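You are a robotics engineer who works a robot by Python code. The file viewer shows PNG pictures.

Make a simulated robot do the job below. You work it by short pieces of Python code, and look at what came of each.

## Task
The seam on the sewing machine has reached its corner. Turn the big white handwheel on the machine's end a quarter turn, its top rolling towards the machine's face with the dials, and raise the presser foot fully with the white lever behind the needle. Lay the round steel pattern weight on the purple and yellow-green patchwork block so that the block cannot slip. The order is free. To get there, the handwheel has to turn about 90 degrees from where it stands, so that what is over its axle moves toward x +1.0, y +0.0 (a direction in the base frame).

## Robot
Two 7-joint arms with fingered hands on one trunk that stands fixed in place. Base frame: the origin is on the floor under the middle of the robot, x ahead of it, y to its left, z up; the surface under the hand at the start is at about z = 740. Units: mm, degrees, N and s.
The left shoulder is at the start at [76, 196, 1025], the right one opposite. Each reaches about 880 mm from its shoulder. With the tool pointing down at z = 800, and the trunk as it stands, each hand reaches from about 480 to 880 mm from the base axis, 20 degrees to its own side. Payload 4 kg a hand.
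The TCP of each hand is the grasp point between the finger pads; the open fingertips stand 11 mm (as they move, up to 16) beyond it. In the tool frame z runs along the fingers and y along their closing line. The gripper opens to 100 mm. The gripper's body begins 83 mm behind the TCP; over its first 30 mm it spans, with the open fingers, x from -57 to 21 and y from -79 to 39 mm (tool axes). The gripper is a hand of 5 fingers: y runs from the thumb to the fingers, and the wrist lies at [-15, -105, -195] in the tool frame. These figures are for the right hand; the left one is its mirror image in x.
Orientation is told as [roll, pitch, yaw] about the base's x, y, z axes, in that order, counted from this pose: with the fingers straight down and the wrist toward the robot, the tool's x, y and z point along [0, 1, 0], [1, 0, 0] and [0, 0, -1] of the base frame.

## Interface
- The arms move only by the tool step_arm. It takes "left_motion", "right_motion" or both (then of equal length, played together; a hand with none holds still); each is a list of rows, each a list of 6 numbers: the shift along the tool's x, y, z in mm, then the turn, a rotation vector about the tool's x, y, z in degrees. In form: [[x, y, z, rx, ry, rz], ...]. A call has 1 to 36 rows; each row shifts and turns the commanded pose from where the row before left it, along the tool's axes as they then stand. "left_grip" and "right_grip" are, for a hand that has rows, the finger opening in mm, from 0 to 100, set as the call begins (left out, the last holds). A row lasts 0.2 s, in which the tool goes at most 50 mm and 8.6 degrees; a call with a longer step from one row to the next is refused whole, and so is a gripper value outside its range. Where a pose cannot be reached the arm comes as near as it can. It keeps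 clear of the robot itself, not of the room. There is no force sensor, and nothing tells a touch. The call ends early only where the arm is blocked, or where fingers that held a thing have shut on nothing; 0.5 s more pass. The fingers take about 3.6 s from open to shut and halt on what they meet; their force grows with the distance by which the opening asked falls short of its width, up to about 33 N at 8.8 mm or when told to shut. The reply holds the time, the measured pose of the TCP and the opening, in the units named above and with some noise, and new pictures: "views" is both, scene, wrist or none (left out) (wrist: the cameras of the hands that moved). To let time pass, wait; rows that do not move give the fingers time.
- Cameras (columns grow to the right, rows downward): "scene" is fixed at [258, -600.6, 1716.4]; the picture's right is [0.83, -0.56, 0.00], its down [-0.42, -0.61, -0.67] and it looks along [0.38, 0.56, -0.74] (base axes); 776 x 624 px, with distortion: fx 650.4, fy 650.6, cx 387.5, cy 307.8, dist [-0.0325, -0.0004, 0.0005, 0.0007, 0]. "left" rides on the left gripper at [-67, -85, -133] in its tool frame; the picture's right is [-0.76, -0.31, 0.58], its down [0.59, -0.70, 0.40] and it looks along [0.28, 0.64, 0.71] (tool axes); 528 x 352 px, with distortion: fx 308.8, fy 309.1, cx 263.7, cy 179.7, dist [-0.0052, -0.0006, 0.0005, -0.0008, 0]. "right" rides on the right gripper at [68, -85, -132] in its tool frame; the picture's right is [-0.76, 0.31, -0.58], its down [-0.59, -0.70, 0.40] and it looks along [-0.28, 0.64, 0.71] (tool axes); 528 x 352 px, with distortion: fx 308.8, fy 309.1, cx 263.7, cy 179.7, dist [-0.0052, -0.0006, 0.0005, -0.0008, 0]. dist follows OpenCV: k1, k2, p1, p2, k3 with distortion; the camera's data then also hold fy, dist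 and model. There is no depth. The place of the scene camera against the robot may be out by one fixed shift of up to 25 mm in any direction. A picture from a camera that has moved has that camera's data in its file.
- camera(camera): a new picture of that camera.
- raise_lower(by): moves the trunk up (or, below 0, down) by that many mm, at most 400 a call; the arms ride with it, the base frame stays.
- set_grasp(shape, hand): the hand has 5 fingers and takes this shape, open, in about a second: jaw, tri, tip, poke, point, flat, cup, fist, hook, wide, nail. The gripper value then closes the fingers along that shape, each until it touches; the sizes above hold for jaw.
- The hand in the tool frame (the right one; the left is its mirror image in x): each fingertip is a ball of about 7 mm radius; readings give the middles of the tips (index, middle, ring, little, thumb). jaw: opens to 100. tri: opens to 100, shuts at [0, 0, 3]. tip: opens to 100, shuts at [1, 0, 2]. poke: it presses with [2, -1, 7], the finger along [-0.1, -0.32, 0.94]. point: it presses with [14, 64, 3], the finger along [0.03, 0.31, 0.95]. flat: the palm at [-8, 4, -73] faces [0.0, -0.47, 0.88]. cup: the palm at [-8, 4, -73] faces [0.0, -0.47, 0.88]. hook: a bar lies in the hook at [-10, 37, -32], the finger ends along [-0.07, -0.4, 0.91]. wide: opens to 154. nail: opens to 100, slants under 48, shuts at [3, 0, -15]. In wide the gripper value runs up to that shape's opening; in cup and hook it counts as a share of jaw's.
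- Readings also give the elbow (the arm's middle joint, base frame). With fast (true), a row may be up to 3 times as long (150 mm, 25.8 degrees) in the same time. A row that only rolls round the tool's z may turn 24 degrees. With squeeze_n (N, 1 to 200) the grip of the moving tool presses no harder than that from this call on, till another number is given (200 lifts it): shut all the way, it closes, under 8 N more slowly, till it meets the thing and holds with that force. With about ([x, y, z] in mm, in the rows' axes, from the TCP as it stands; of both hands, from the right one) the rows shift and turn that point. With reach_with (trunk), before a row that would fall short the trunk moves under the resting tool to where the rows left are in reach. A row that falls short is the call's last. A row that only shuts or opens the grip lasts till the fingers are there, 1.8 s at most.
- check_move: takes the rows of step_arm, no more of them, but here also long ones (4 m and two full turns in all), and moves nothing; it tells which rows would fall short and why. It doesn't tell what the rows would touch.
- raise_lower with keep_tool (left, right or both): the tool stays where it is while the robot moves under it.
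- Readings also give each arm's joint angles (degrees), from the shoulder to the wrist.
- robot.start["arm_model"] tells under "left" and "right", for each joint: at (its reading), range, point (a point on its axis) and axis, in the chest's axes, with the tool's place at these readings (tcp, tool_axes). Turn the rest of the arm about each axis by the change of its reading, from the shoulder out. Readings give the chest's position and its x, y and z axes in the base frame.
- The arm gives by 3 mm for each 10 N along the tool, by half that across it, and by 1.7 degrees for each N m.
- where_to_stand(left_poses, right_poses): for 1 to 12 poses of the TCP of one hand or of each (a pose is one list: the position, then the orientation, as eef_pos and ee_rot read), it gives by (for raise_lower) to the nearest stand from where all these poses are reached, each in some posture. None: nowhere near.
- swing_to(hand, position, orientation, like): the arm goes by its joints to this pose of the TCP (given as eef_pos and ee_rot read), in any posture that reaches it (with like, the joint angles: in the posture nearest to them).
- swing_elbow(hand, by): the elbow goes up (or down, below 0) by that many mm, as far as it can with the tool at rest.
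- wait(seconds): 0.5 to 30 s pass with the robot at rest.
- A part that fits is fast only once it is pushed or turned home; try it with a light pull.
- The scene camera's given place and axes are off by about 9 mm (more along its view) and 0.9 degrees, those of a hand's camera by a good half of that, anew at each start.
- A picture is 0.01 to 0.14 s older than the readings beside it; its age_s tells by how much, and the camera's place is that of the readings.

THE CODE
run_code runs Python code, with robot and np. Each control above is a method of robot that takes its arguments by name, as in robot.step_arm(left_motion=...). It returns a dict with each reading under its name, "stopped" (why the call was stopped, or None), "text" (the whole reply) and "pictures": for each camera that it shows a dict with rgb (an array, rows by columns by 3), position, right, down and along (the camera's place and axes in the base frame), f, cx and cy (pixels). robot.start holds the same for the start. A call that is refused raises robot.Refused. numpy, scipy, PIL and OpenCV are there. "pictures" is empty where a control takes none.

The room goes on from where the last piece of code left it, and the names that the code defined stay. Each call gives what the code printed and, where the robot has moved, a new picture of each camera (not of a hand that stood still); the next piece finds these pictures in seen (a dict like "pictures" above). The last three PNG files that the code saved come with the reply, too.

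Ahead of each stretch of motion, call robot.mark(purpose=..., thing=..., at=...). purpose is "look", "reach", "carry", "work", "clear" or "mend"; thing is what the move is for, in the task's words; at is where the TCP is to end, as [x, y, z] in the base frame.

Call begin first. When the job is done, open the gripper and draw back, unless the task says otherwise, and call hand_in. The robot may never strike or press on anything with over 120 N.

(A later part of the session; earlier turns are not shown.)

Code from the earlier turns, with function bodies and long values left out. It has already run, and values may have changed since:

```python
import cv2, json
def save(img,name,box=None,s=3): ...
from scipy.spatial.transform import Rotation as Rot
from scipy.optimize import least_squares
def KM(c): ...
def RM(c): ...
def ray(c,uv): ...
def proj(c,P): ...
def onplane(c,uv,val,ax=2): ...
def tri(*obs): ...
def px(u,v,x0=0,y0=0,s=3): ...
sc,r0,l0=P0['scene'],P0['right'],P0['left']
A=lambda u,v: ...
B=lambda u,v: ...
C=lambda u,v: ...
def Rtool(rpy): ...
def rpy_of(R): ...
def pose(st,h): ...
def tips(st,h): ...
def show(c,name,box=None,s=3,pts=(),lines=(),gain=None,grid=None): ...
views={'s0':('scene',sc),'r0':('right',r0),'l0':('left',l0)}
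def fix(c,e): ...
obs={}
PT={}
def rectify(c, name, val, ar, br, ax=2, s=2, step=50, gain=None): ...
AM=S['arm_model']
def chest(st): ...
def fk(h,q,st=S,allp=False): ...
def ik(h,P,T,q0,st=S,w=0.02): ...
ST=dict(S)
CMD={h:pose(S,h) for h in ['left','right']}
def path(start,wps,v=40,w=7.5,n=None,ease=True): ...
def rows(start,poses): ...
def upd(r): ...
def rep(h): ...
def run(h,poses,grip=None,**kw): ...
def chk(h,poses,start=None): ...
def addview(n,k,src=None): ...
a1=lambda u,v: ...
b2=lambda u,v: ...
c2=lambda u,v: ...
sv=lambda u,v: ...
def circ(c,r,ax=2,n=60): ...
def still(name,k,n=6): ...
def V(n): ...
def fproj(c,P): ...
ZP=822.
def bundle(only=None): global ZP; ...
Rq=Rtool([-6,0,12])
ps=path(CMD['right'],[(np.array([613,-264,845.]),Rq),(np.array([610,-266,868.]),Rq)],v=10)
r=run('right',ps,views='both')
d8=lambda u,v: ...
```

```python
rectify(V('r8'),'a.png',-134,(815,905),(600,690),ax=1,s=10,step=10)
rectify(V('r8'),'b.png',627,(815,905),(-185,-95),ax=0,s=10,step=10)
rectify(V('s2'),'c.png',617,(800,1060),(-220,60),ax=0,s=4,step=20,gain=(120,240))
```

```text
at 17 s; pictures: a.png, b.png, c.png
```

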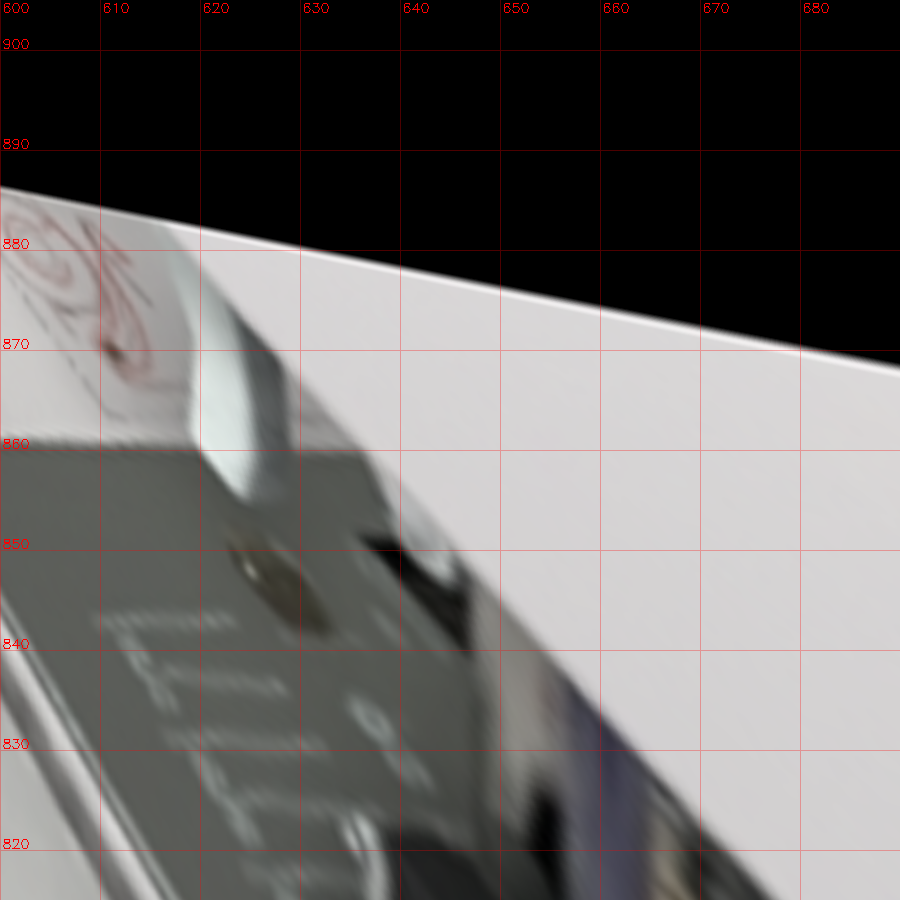

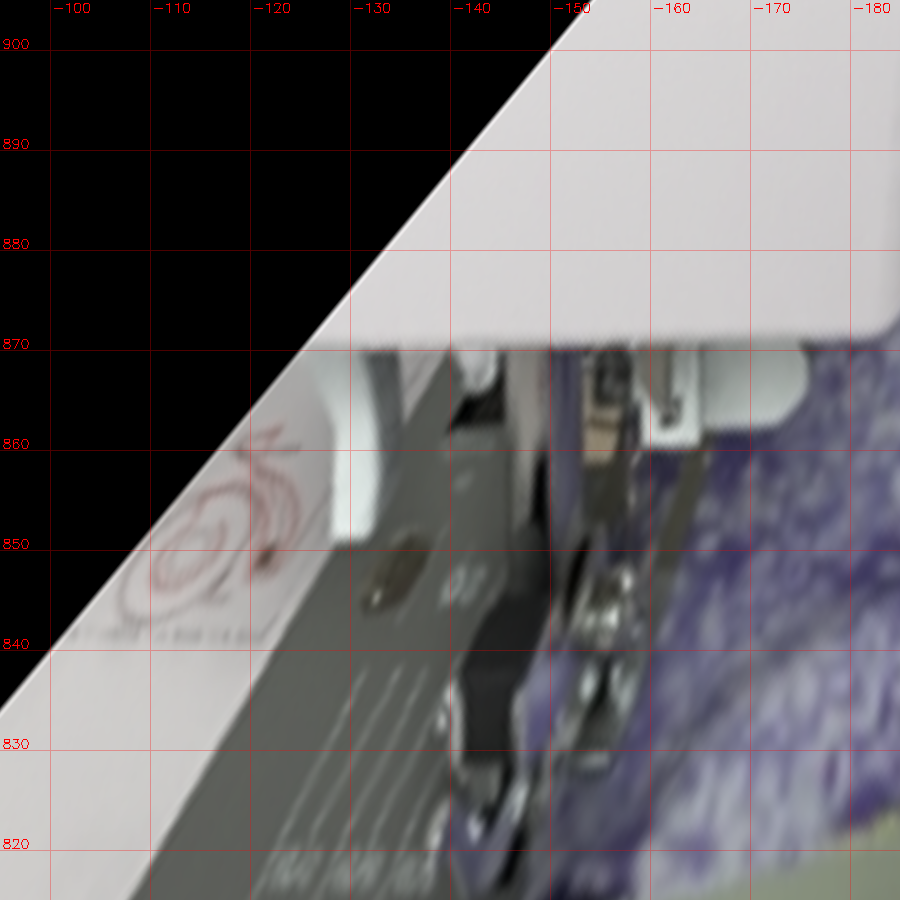

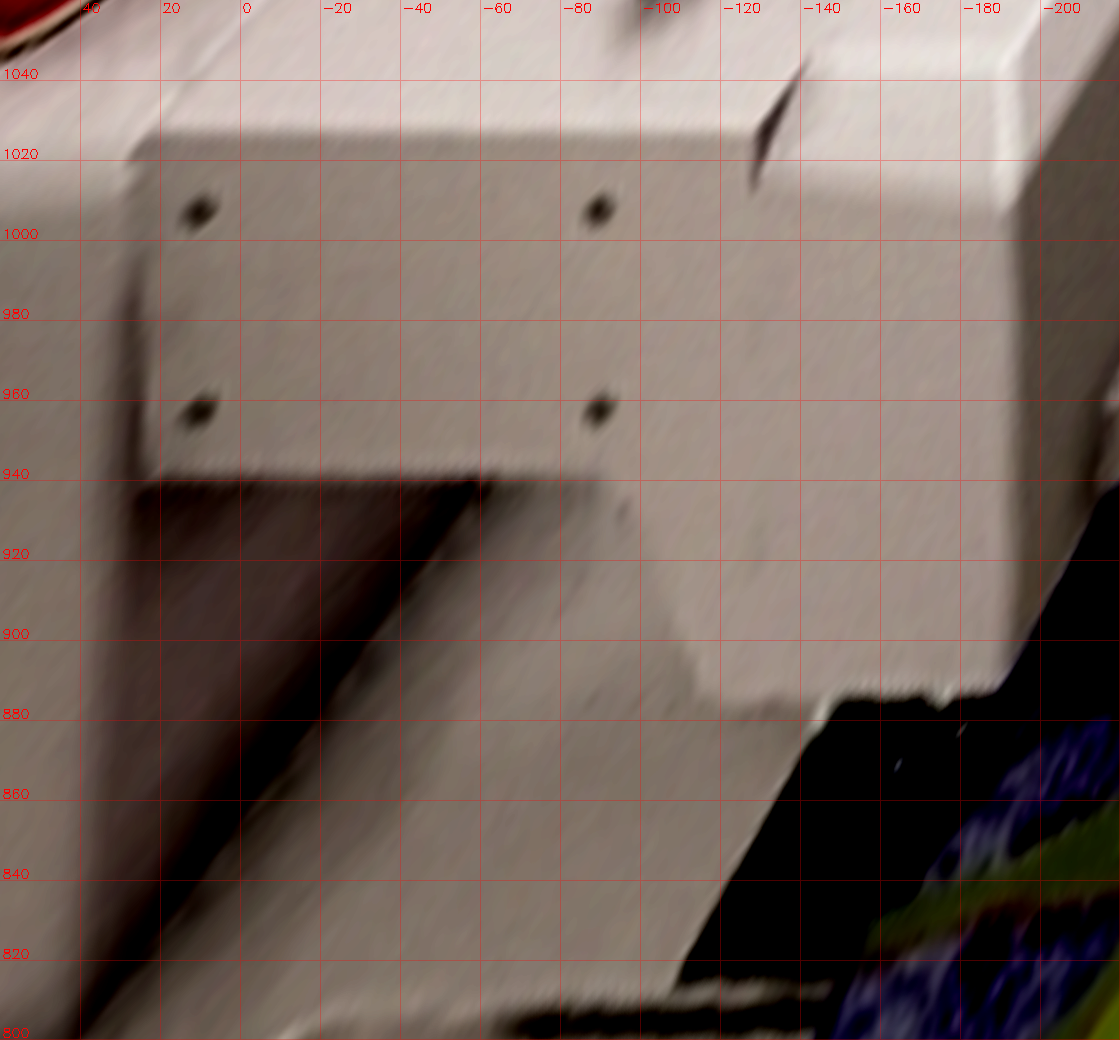

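```python
still('l0b','left')
print(views['l0b'][1]['position'],l0['position'])
c=dict(V('l0'));c['rgb']=views['l0b'][1]['rgb']
rectify(c,'a.png',188,(880,1050),(570,740),ax=1,s=5,step=10)
rectify(c,'b.png',208,(880,1050),(570,740),ax=1,s=5,step=10)
rectify(V('s2'),'c.png',740,(200,950),(0,750),s=1.4,step=50)
```

```text
[ 484.7  111.9 1224.7] [ 485.   111.  1225.3]
at 17 s; pictures: a.png, b.png, c.png
```

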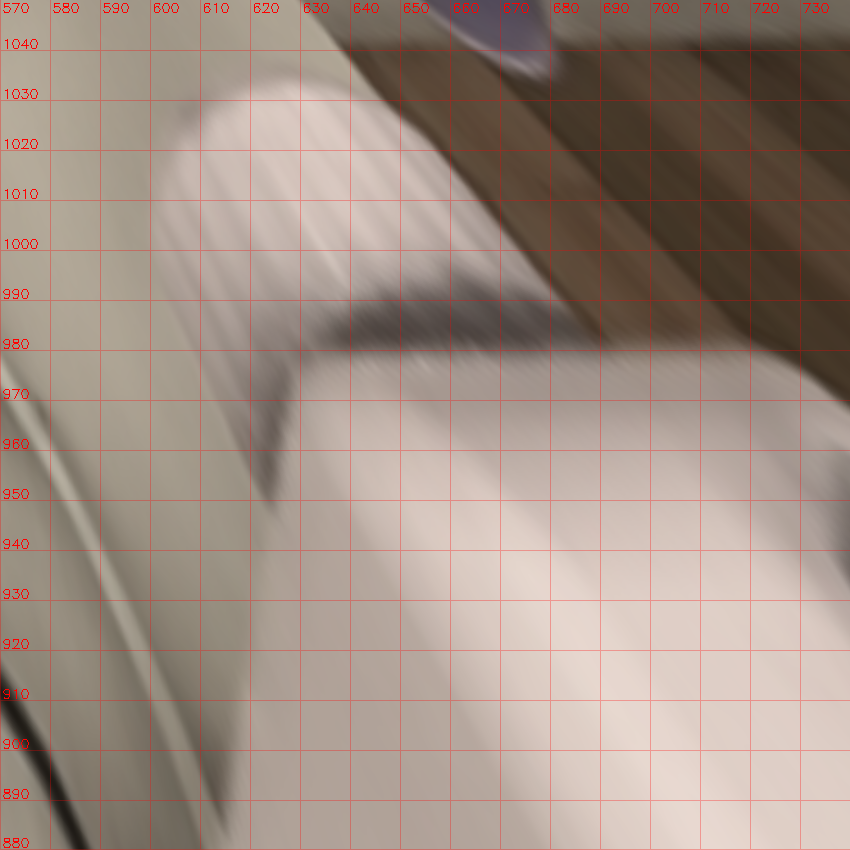

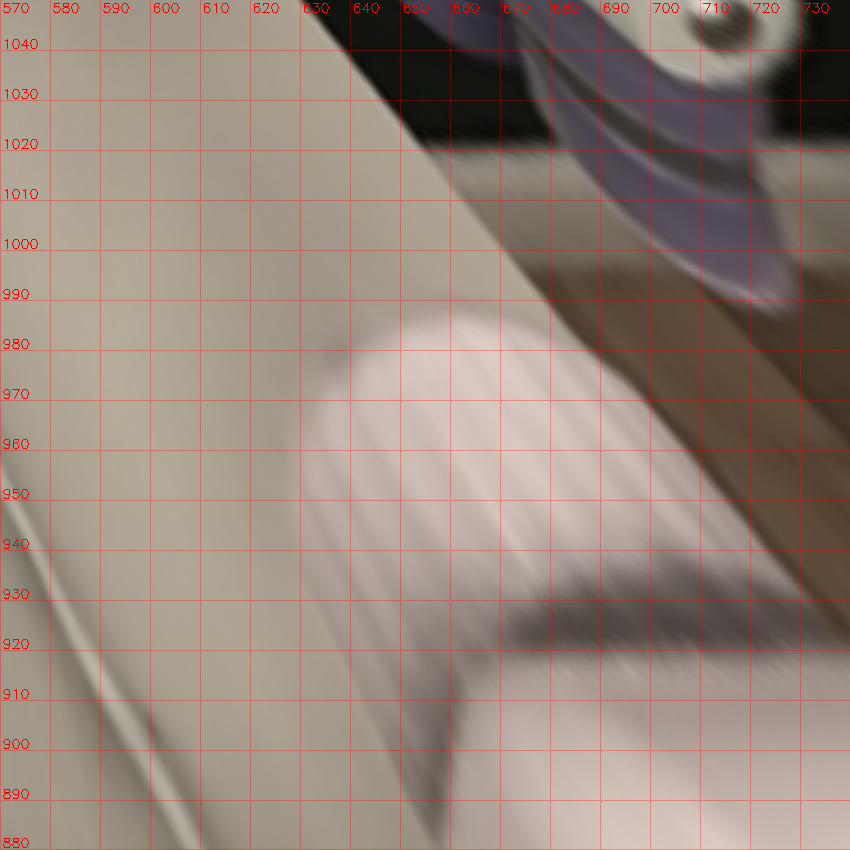

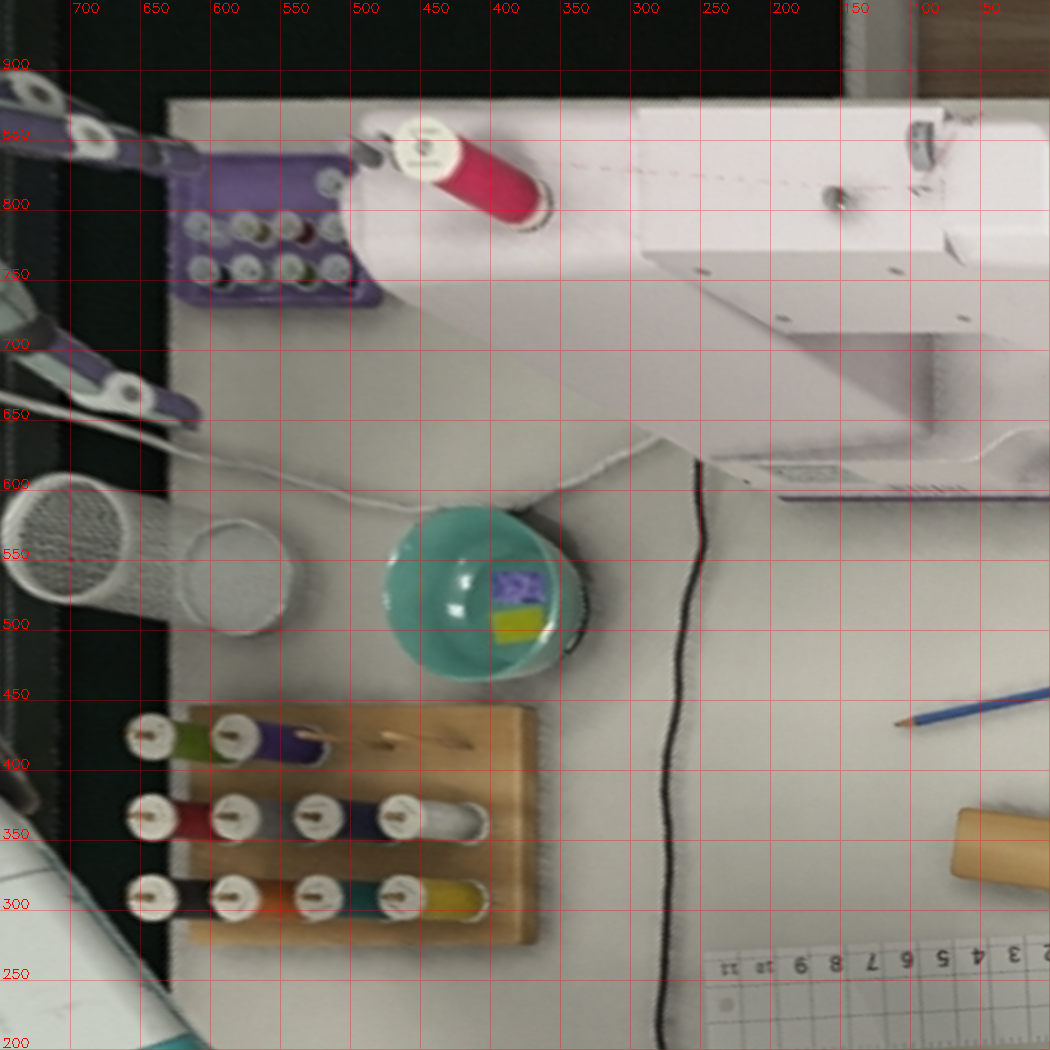

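```python
def Rw(th): return Rot.from_euler('y',th,degrees=True).as_matrix()@Rtool([-90,0,0])
CMD['left']=pose(ST,'left');print(CMD['left'][0],ST['left_ee_rot'])
q=ST['left_joint angles']
psL=path(CMD['left'],[(np.array([605,245,1040.]),Rtool([-45,0,0])),(np.array([650,272,970.]),Rw(0))])
for P,T in psL:
    q,e,a=ik('left',P,T,q,ST)
print(q,e,a,len(psL))
for th in [0,15,30,45,60,75,90,100]:
    q,e,a=ik('left',np.array([653,196,967.]),Rw(th),q,ST);print(th,q,round(e,1),round(a,1),fk('left',q,ST,True)[2][[3,5]].ravel())
chk('left',psL+[(np.array([653,196,967.]),Rw(t)) for t in [0,30,60,90,100]]+[(np.array([653,280,967.]),Rw(95))]);
```

```text
[ 568.9  176.2 1090.4] [-0.1, 0.1, 0.2]
[ 47.3  35.5   4.7  79.9 105.2 -68.   33.1] 0.00015595309468821334 7.17352889559229e-05 14
0 [ 45.6  30.9  -0.   88.7  98.4 -60.5  39.4] 0.0 0.0 [269.6 371.8 798.8 547.8 390.9 952. ]
15 [ 48.5  35.3  -4.4  89.6  94.8 -64.2  57.8] 0.0 0.0 [272.7 392.  819.2 547.5 390.9 979.7]
30 [ 53.2  38.3  -8.9  88.3  93.4 -70.6  73.4] 0.0 0.0 [ 282.2  404.7  842.4  554.4  390.9 1006.6]
45 [ 58.9  39.7 -13.4  84.8  93.8 -78.7  86.5] 0.0 0.0 [ 296.4  409.2  865.9  568.   391.  1030.7]
60 [ 65.2  39.4 -17.7  79.3  95.3 -87.6  97.6] 0.0 0.0 [ 313.8  406.3  888.8  587.4  391.  1050.5]
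75 [ 71.4  37.9 -21.6  71.8  97.3 -96.7 107.3] 0.0 0.0 [ 332.6  397.3  911.2  611.3  391.  1064.7]
90 [  77.3   35.2  -25.    62.4   99.4 -105.6  115.9] 0.0 0.0 [ 351.6  383.   933.5  638.   391.  1072.1]
100 [  81.1   33.   -27.    55.   100.7 -111.3  121.1] 0.0 0.0 [ 364.1  370.8  949.2  656.5  391.  1073.1]
every row is in reach
left fingertips at the last pose, as now bent (base frame): [[655.0, 281.0, 913.0], [638.0, 277.0, 913.0], [621.0, 281.0, 913.0], [606.0, 302.0, 919.0], [659.0, 277.0, 1026.0]]
at 17 s; pictures: scene
```

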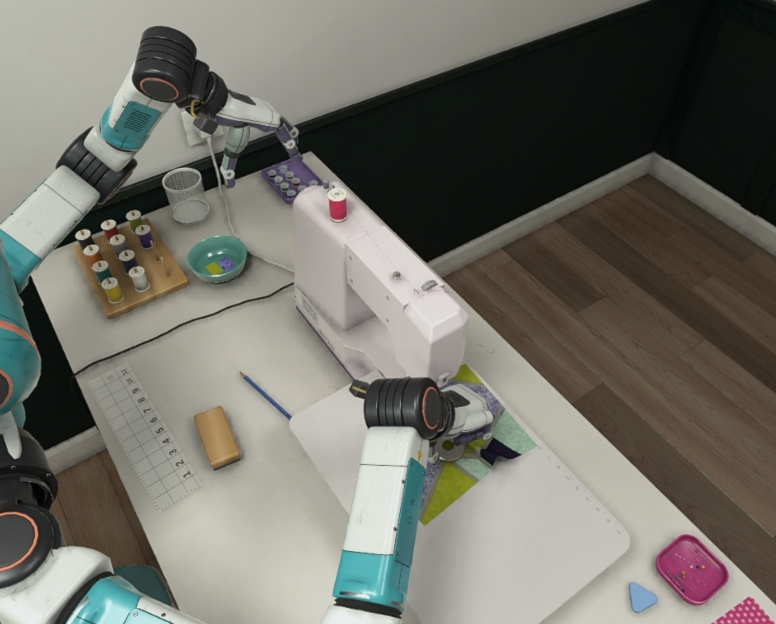

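```python
def ike(h,P,T,q0,ez,st=None):
    st=st or ST;rg=np.array(AM[h]['range']);q0=np.clip(np.array(q0,float),rg[:,0]+.01,rg[:,1]-.01)
    def r(q):
        p,R,pts,_=fk(h,q,st,True);return np.concatenate([p-P,Rot.from_matrix(R@T.T).as_rotvec(degrees=True)*4,(q-q0)*.002,[(pts[3][2]-ez)*.05]])
    o=least_squares(r,q0,bounds=(rg[:,0],rg[:,1]));return o.x,np.linalg.norm(o.fun[:3]),np.linalg.norm(o.fun[3:6])/4
for ez in [920,980,1040]:
    q=ST['left_joint angles']
    for P,T in psL: q,e,a=ike('left',P,T,q,ez)
    print(ez,'pre',q,round(e,1))
    for th in [0,45,90]:
        q,e,a=ike('left',np.array([653,196,967.]),Rw(th),q,ez);print(th,q,round(e,1),round(a,1),fk('left',q,ST,True)[2][3])
q=ST['left_joint angles']
for P,T in psL:
    q,e,a=ik('left',P,T,q,ST);print(P,rpy_of(T),fk('left',q,ST,True)[2][3])
```

```text
920 pre [ 59.4  61.2 -39.8  79.9 150.8 -44.9  11.8] 0.0
0 [ 63.1  59.2 -47.9  88.7 149.3 -32.5  14.2] 0.0 0.0 [243.6 478.6 920. ]
45 [ 67.3  52.3 -35.8  84.8 110.3 -64.1  83.2] 0.0 0.0 [276.9 456.2 920. ]
90 [  75.2   30.5  -15.1   62.5   91.  -111.   116.5] 0.0 0.0 [359.9 362.7 920.1]
980 pre [ 69.   65.1 -55.9  79.9 164.  -42.5   3.4] 0.0
0 [ 72.5  62.4 -62.2  88.7 164.  -30.1   3.7] 0.0 0.0 [244.5 487.1 948.9]
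45 [ 84.1  60.2 -64.3  84.8 127.8 -52.6  75.7] 0.0 0.0 [266.7 479.7 980. ]
90 [ 87.3  44.8 -52.9  62.4 119.5 -93.2 111.5] 0.0 0.0 [334.8 419.8 980. ]
1040 pre [ 69.1  65.2 -56.   79.9 164.  -42.4   3.4] 0.1
0 [ 72.6  62.4 -62.3  88.7 164.  -30.1   3.7] 0.1 0.1 [244.5 487.2 949.3]
45 [107.2  62.  -97.8  84.8 148.2 -44.5  63.7] 0.0 0.0 [ 263.9  484.3 1040. ]
90 [104.4  49.  -87.2  62.4 141.  -82.9 102.9] 0.0 0.0 [ 324.4  434.6 1040. ]
[ 571.7  184.  1086.7] [-4.   0.1  0.2] [ 356.7  395.5 1044.6]
[ 577.   197.5 1079.7] [-11.2   0.1   0.1] [ 344.9  412.  1025.6]
[ 582.6  210.1 1072.1] [-18.4   0.1   0.1] [ 332.4  426.1 1006.6]
[ 588.3  221.6 1064. ] [-25.5   0.1   0.1] [319.6 437.4 987.7]
[ 594.3  231.6 1055.5] [-32.7   0.    0. ] [307.3 445.7 968.8]
[ 600.5  240.1 1046.6] [-39.9   0.    0. ] [296.2 450.8 949.8]
[ 606.8  246.7 1037.3] [-47.   0.   0.] [286.7 452.5 930.6]
[ 613.4  252.7 1027.5] [-54.2   0.    0. ] [278.9 450.9 911. ]
[ 620.3  258.3 1017.1] [-61.3   0.    0. ] [272.9 446.1 891.2]
[ 627.4  263.3 1006. ] [-68.5   0.    0. ] [268.7 438.  871.5]
[634.7 267.3 994.5] [-75.7   0.    0. ] [266.4 426.8 852.4]
[642.2 270.3 982.5] [-82.8   0.    0. ] [265.6 413.  834.3]
[647.6 271.6 973.8] [-87.9   0.    0. ] [266.  401.8 822.6]
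[650. 272. 970.] [-90.   0.   0.] [266.4 396.7 817.8]
at 17 s; pictures: none, as the robot has not moved
```

```python
robot.mark(purpose='reach',thing='big white handwheel',at=[653,196,967])
psL=path(CMD['left'],[(np.array([605,245,1040.]),Rot.from_euler('y',5,degrees=True).as_matrix()@Rtool([-45,0,0])),(np.array([650,270,970.]),Rw(10))])
r=run('left',psL[:9],views='both');addview('l1','left',r['pictures']);addview('s9','scene',r['pictures']);SL1=dict(ST)
if ST['left_elbow'][2]>925 and not ST['stopped']:
    r=run('left',psL[9:],views='both');still('l2','left');still('s10','scene');SL2=dict(ST)
    show(V('l2'),'b.png',s=2.5,lines=[circ(np.array([653,202,967.]),33.5,1)],pts=tips(ST,'left'))
show(V('l1'),'a.png',s=2.5,lines=[circ(np.array([653,202,967.]),33.5,1)])
```

```text
t 20.4 stopped None left [619.2, 256.6, 1018.3] [-61.1, 7.0, 0.1] cmd [ 620.3  257.7 1017. ] [-61.3   6.8   0.5] gap 99.6 q [66.8, 54.5, -20.8, 88.6, 99.7, -73.6, 46.6] elbow [263.3, 468.6, 930.1]
t 21.9 stopped None left [649.1, 270.9, 972.0] [-90.0, 9.8, -0.1] cmd [650. 270. 970.] [-90.  10.   0.] gap 99.6 q [49.6, 46.6, -9.0, 81.1, 113.6, -61.2, 41.9] elbow [250.7, 441.8, 854.8]
at 22 s; pictures: scene, left, b.png, a.png
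```

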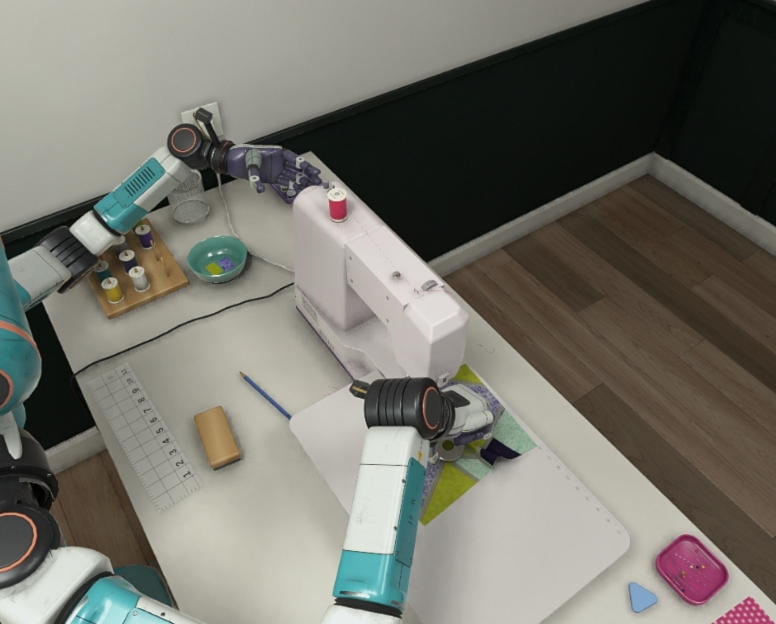

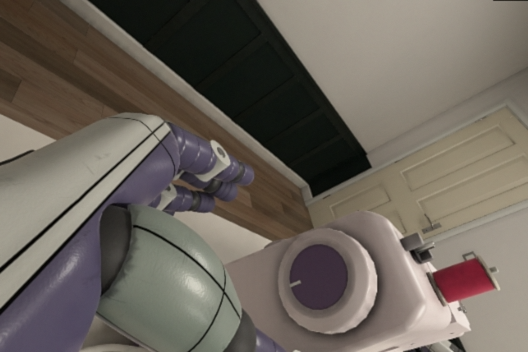

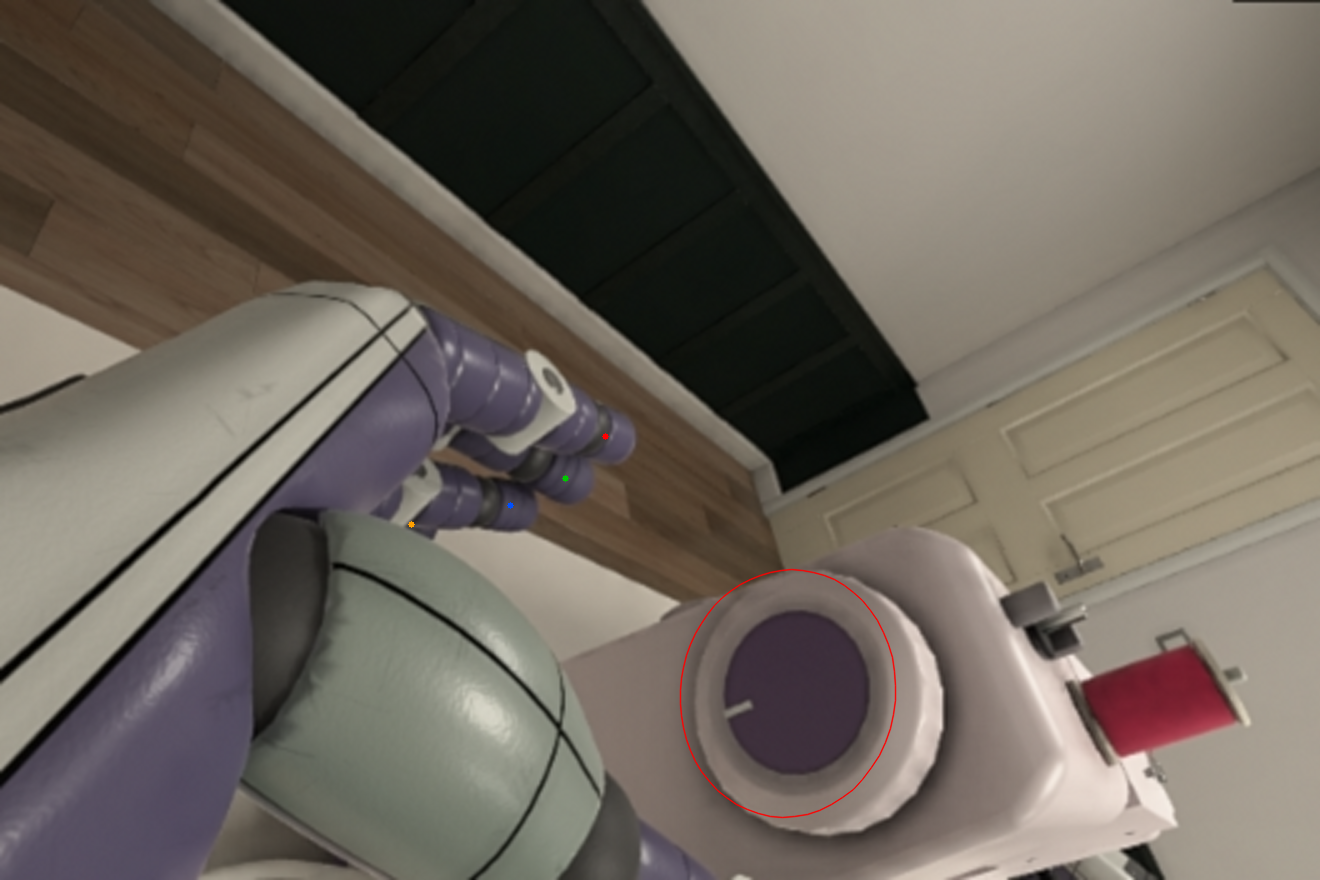

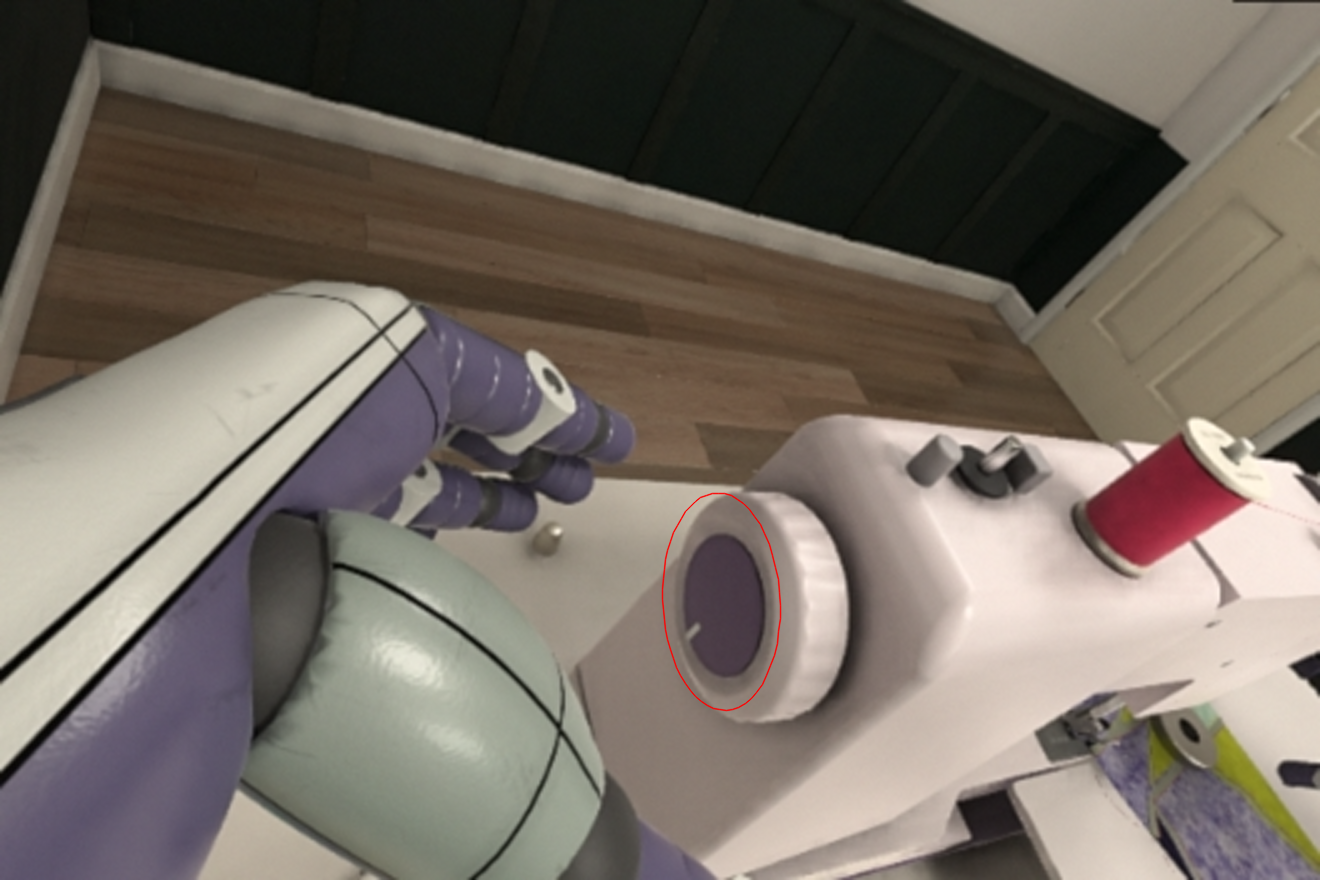

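```python
def disc(c,seed):
    im=c['rgb'].astype(float);s=6
    x0,y0=int(seed[0]-45),int(seed[1]-45);sub=cv2.resize(im[y0:y0+90,x0:x0+90],None,fx=s,fy=s,interpolation=cv2.INTER_CUBIC)
    g=sub[...,1];g0=g[45*s,45*s];m=(g<g0+27).astype(np.uint8)
    n,l=cv2.connectedComponents(m);m=(l==l[45*s,45*s]).astype(np.uint8)
    ct=max(cv2.findContours(m,cv2.RETR_EXTERNAL,cv2.CHAIN_APPROX_NONE)[0],key=len);h=cv2.convexHull(ct)[:,0]
    return (h+.5)/s-.5+[x0,y0]
e=lambda u,v:px(u,v,0,0,2.5)
D1=disc(V('l1'),e(724,605));D2=disc(V('l2'),e(797,692))
def fitc(c,D,y):
    P=np.array([onplane(c,uv,y,1) for uv in D])[:,[0,2]]
    o=least_squares(lambda x:np.linalg.norm(P-x[:2],axis=1)-x[2],[653,967,20]);return np.array([o.x[0],y,o.x[1]]),o.x[2],o.fun.std()
cc=[fitc(V(v),D,198) for v,D in [('l1',D1),('l2',D2)]];print(cc)
obs['wheel']=[('l1',proj(V('l1'),cc[0][0])[0]),('l2',proj(V('l2'),cc[1][0])[0])]
obs['spool']+=[('l1',e(1247,446)),('l2',e(1241,673))]
obs['winderstop']+=[('l1',e(951,447))]
obs['screwC']+=[('l1',e(1213,624)),('l2',e(1130,833))]
obs['screwD']+=[('l1',e(1226,664))]
bundle(['wheel','spool','screw','head'])
for v,D in [('l1',D1),('l2',D2)]: print(fitc(V(v),D,PT['wheel'][1]))
W=PT['wheel']
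L=[circ(W,21,1),circ(W+[0,-3,0],34,1),circ(W+[0,-18,0],35,1)]
show(V('l1'),'a.png',(250,170,370,310),7,lines=L)
show(V('l2'),'b.png',(260,210,400,350),7,lines=L)
save(np.hstack([views['s2'][1]['rgb'][170:330,40:220],views['s10'][1]['rgb'][170:330,40:220]]),'c.png',s=4)
```

```text
[(array([652.4, 198. , 964.1]), np.float64(23.542287151934573), np.float64(0.4754622413568431)), (array([651.8, 198. , 969.1]), np.float64(22.851573154209152), np.float64(0.15510310710500388))]
{'scene': [0.64, 13.58, 9.13, -0.94, 0.57, -0.0], 'right': [7.44, -2.43, 3.5, 0.03, -0.04, -0.0], 'left': [2.59, -3.15, -6.65, 0.89, -0.45, -0.08]} plane 823.6 2.4 cost 256.3
headcorner [ 615.4 -188.6  890.1] [1.5 1.  2.8]
spool [ 640.1   77.  1078.1] [1.4 1.3 1.6]
screwA [ 616.3  -88.7 1007.5] [1.7 1.5 2.6]
screwB [616.4 -88.9 957.6] [1.8 1.5 2.9]
screwC [ 611.6    6.  1012.8] [1.6 1.6 1.9]
screwD [608.    8.4 983.7] [4.5 3.6 9.8]
wheel [648.6 205.  970.6] [1.4 1.5 1.3]
[('known', 'r0', array([ 1.6, -0.2])), ('known', 'r0', array([0.7, 1.5])), ('known', 'l0', array([-0.6,  1.6])), ('known', 'l0', array([ 2.1, -0.1])), ('known', 's0', array([1.9, 1.4])), ('known', 'r2', array([-1.8, -1.9])), ('screwC', 'l1', array([9.2, 0.1])), ('screwC', 'l2', array([-2.5, -1. ])), ('screwD', 's2', array([-3.8, -9.1])), ('screwD', 'l0', array([ 0.4, -9.2])), ('screwD', 'l1', array([-20.8,   1.3]))]
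(array([648.6, 205. , 970.6]), np.float64(23.6946798951921), np.float64(0.5589408942879899))
(array([648.7, 205. , 970.6]), np.float64(23.129469699648556), np.float64(0.21494315944130918))
at 22 s; pictures: a.png, b.png, c.png
```

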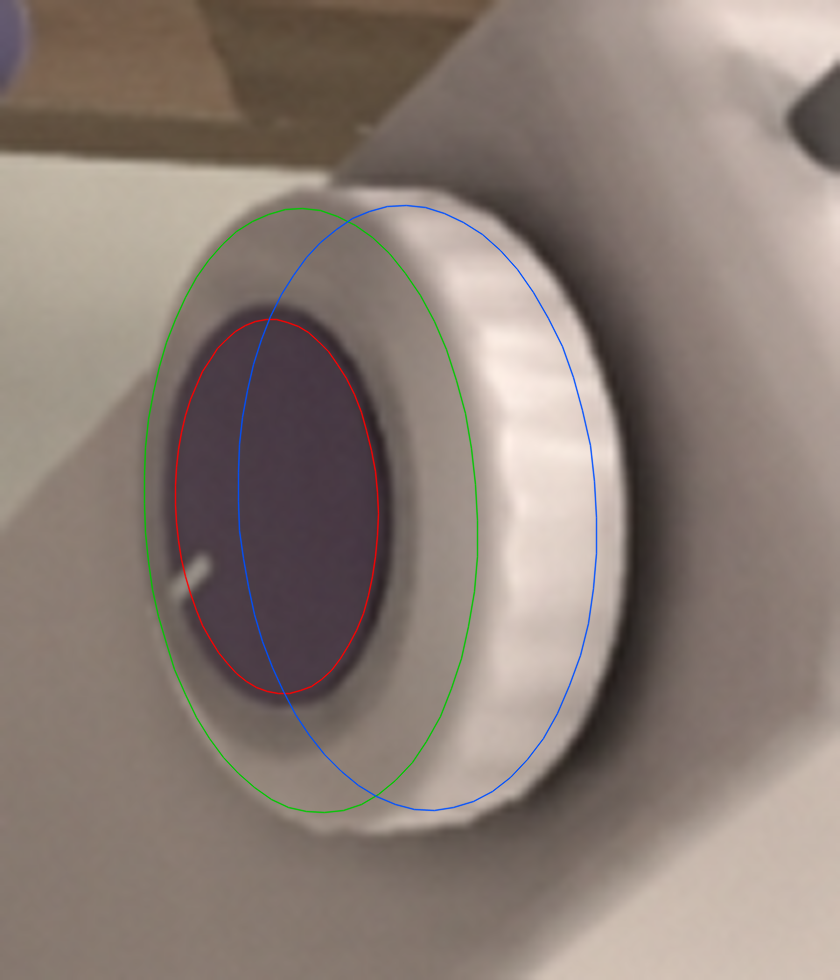

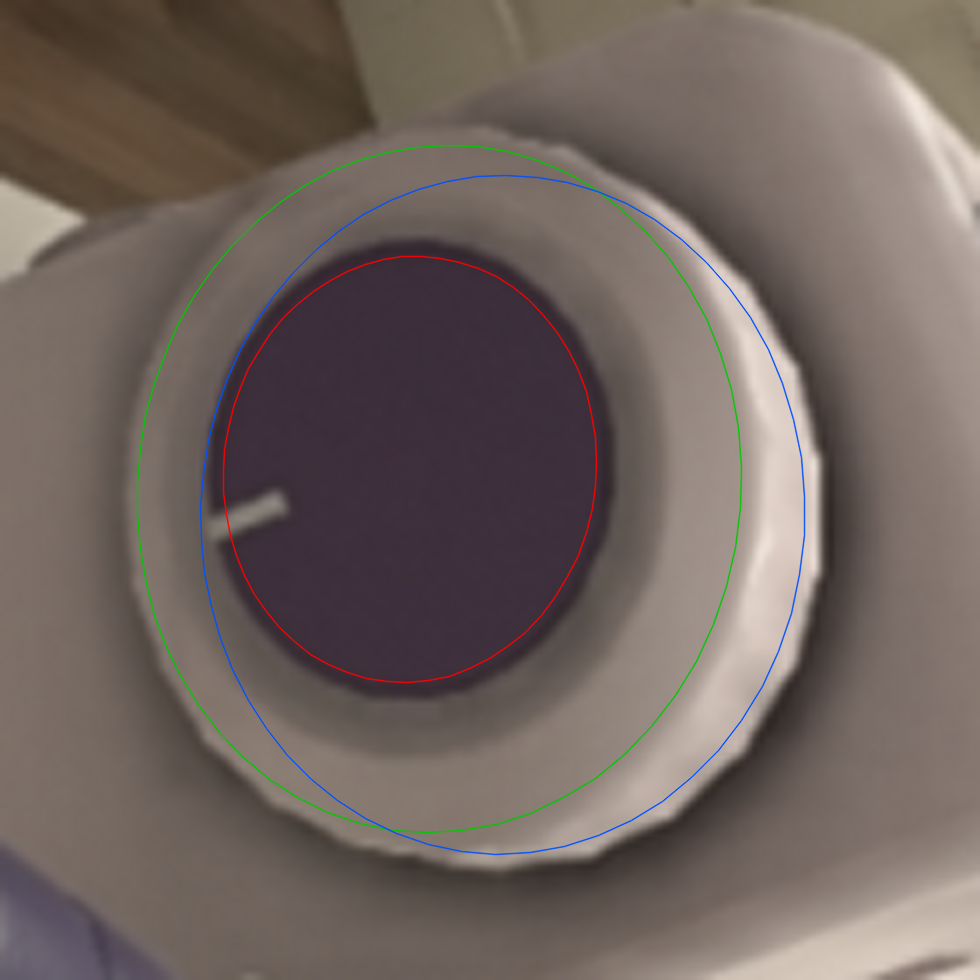

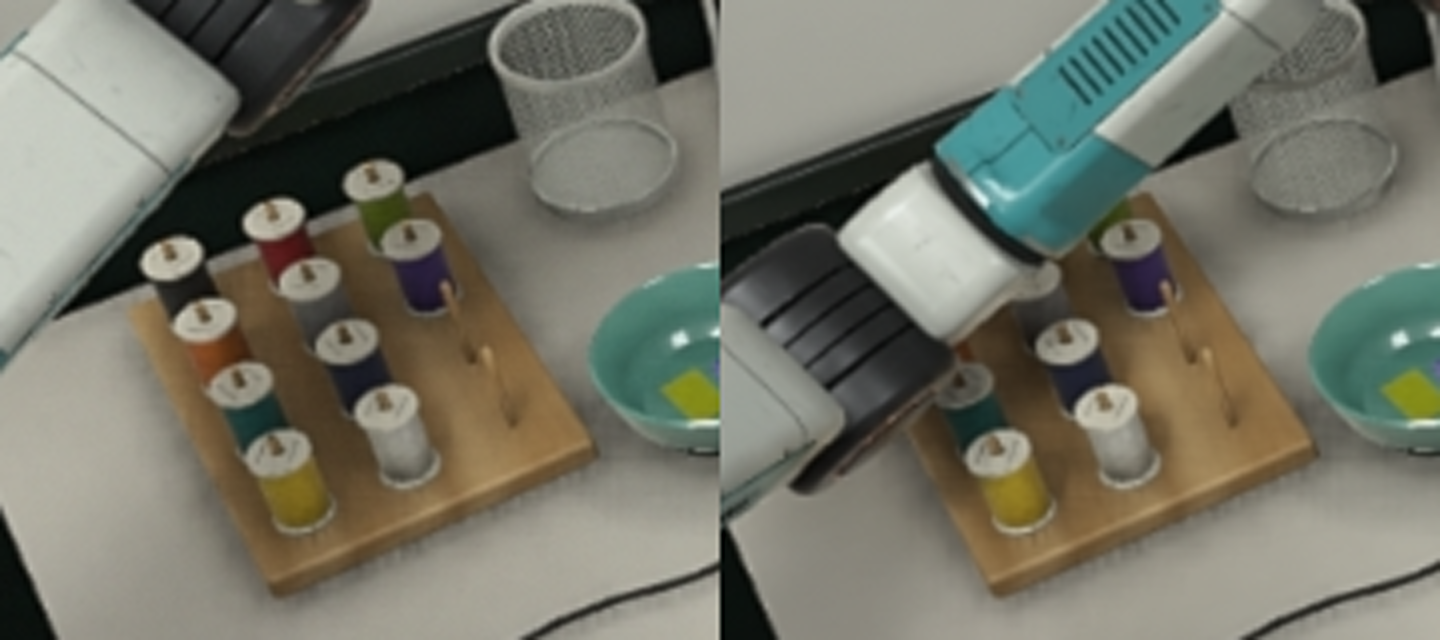

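```python
obs['screwA']+=obs['screwC'][2:];obs['screwC']=obs['screwC'][:2]
obs['screwB']+=obs['screwD'][2:];obs['screwD']=obs['screwD'][:2]
obs['p_plate']+=[('r8',px(82,292,10,0,6)),('r6',px(58,55,20,0,6))]
obs['p_pscrew']=[('r8',px(472,286,10,0,6)),('r6',px(500,86,20,0,6))]
bundle(['wheel','spool','screw','head','p_p'])
for v,D in [('l1',D1),('l2',D2)]: print(fitc(V(v),D,PT['wheel'][1]))
W=PT['wheel']
L=[circ(W,23,1),circ(W+[0,-5,0],36,1),circ(W+[0,-20,0],37,1)]
show(V('l1'),'a.png',(250,170,370,310),7,lines=L)
show(V('l2'),'b.png',(260,210,400,350),7,lines=L)
show(V('l0'),'c.png',(250,160,350,270),8,lines=L)
```

```text
{'scene': [1.41, 15.77, 7.2, -0.83, 0.54, -0.0], 'right': [7.89, -2.19, 4.52, 0.01, -0.09, -0.08], 'left': [1.8, -2.93, -2.18, 0.83, 0.05, -0.15]} plane 822.3 1.8 cost 210.1
headcorner [ 615.8 -188.7  888.4] [1.5 1.  2.5]
p_plate [ 613.4 -113.3  822.3] [1.3 1.1 1.8]
spool [ 639.6   79.1 1078.4] [1.  1.1 1.2]
screwA [ 618.6  -86.5 1001.6] [1.5 1.4 2.5]
screwB [615.6 -89.8 959. ] [1.3 1.1 1.7]
screwC [ 614.     7.5 1009.7] [1.3 1.3 1.7]
screwD [614.    7.8 960.3] [1.3 1.3 1.8]
wheel [649.4 202.1 970.5] [1.2 1.5 1.2]
p_pscrew [ 646.2 -122.6  822.2] [1.7 1.1 1.9]
[('known', 'r0', array([ 1.8, -0.5])), ('known', 'r0', array([1. , 1.5])), ('known', 'r2', array([-1.6, -2. ])), ('screwA', 'l1', array([35.6, -2.3])), ('screwA', 'l2', array([-4.6, -0.3]))]
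(array([649.4, 202.1, 970.5]), np.float64(23.239338914604208), np.float64(0.40637142908505985))
(array([649.5, 202.1, 970.5]), np.float64(22.95686495744601), np.float64(0.17776055069646537))
at 22 s; pictures: a.png, b.png, c.png
```

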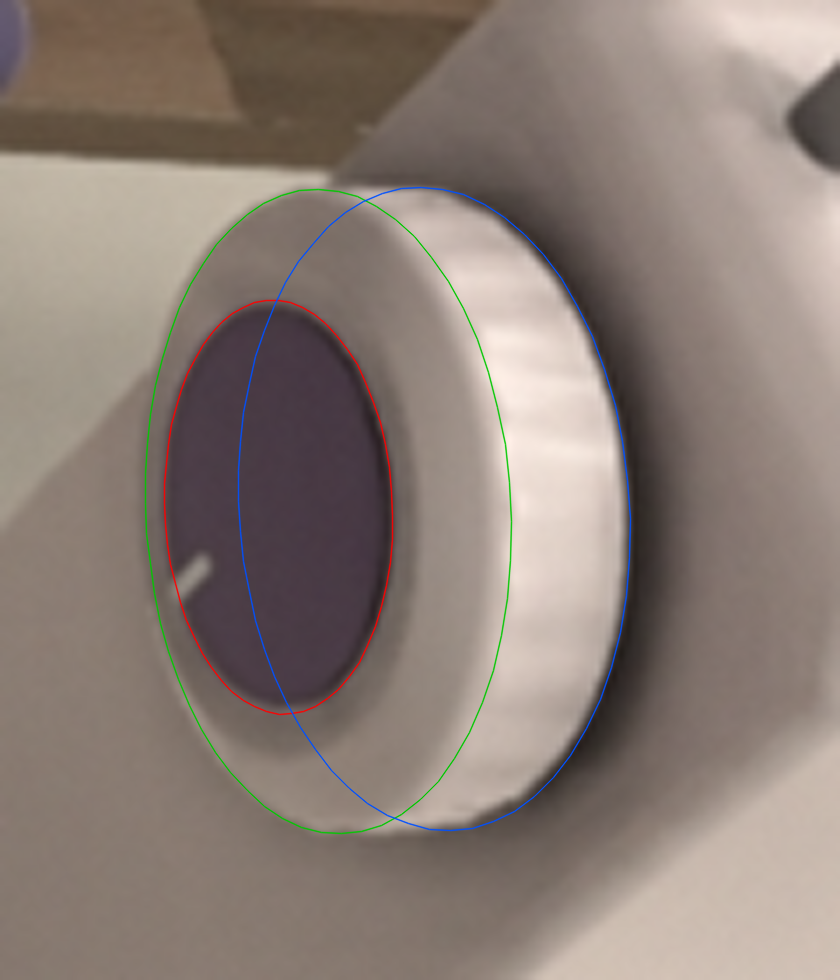

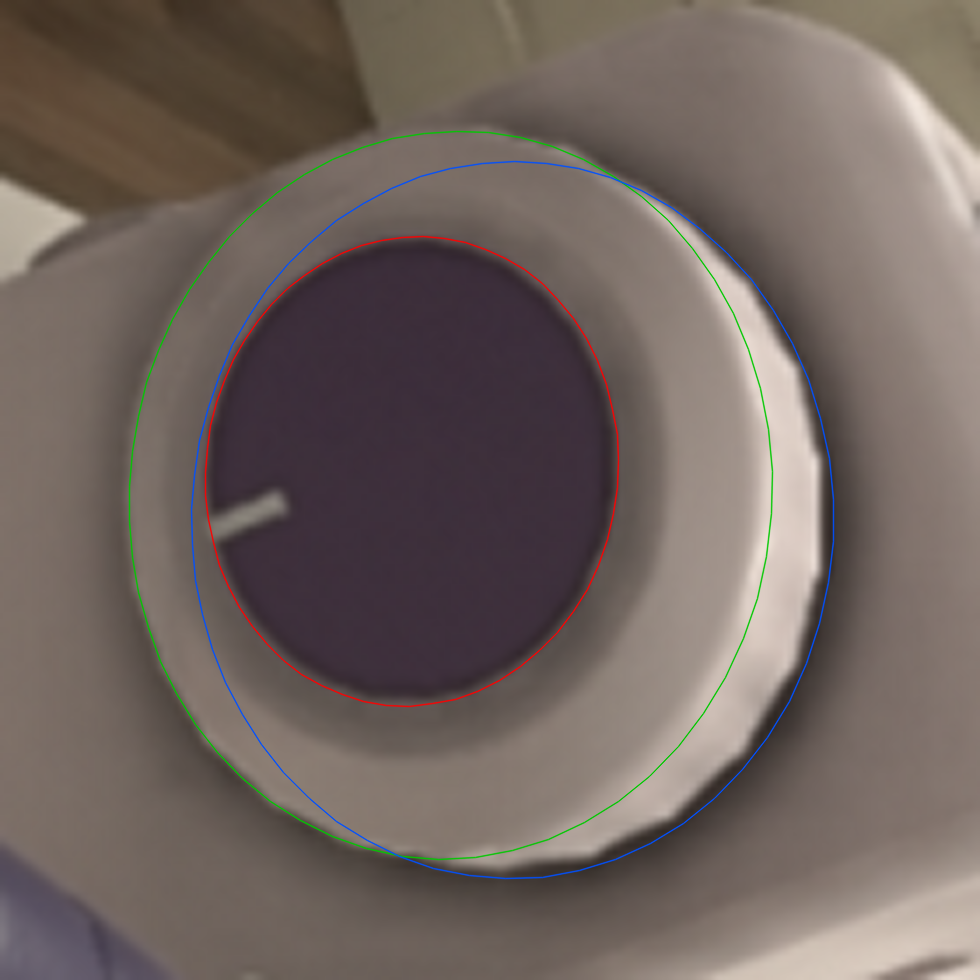

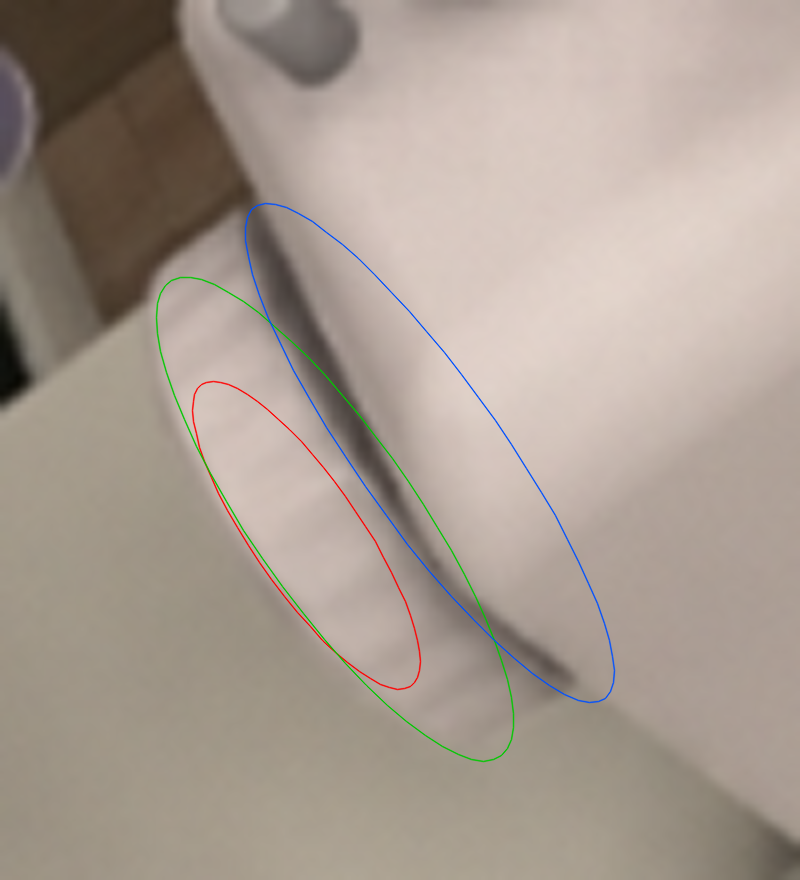

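```python
amb=obs['screwA'][2:];obs['screwA']=obs['screwA'][:2]
bundle(['wheel','spool','screw','head','p_p'])
for v,uv in amb: print(v,uv,[proj(V(v),PT['screw'+k])[0] for k in 'ABCD'])
W=PT['wheel']
def markang(v,uvs,ctr=None):
    c=V(v);ctr=W if ctr is None else ctr
    return [round(float(np.degrees(np.arctan2(*(onplane(c,uv,W[1],1)-ctr)[[0,2]])))%360,1) for uv in uvs]
print(markang('l2',[px(283,501,260,210,7),px(213,530,260,210,7)]),markang('l1',[px(205,564,250,170,7),px(176,591,250,170,7)]))
show(V('l1'),'a.png',(400,255,500,330),10,pts=[[627,-132,854]])
```

```text
{'scene': [2.64, 16.13, 7.52, -0.81, 0.47, -0.02], 'right': [8.13, -2.27, 4.58, 0.03, -0.12, -0.03], 'left': [2.75, -4.53, 2.34, 0.32, -0.16, -0.02]} plane 822.4 1.8 cost 34.7
headcorner [ 615.9 -188.7  888.7] [1.5 1.  2.5]
p_plate [ 613.6 -113.2  822.5] [1.3 1.1 1.8]
spool [ 640.4   81.4 1076.2] [1.  1.1 1.2]
screwA [ 616.8  -88.7 1006.6] [1.7 1.4 2.5]
screwB [617.5 -88.4 955.4] [1.2 1.  1.6]
screwC [ 616.    10.4 1006.7] [1.3 1.3 1.6]
screwD [616.   10.8 956.9] [1.3 1.3 1.8]
wheel [649.5 203.7 971.4] [1.2 1.4 1.1]
p_pscrew [ 646.4 -122.5  822.4] [1.6 1.1 1.9]
[('known', 'r0', array([0.7, 1.5])), ('known', 'r2', array([-1.7, -1.8]))]
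l1 (484.9, 249.3) [array([532.3, 245.4]), array([490.1, 265.2]), array([486.3, 249.5]), array([444. , 271.9])]
l2 (451.7, 332.9) [array([453. , 332.4]), array([412.9, 342.3]), array([440.2, 328.7]), array([393.9, 341.3])]
[177.8, 178.9] [177.7, 177.6]
at 22 s; pictures: a.png
```

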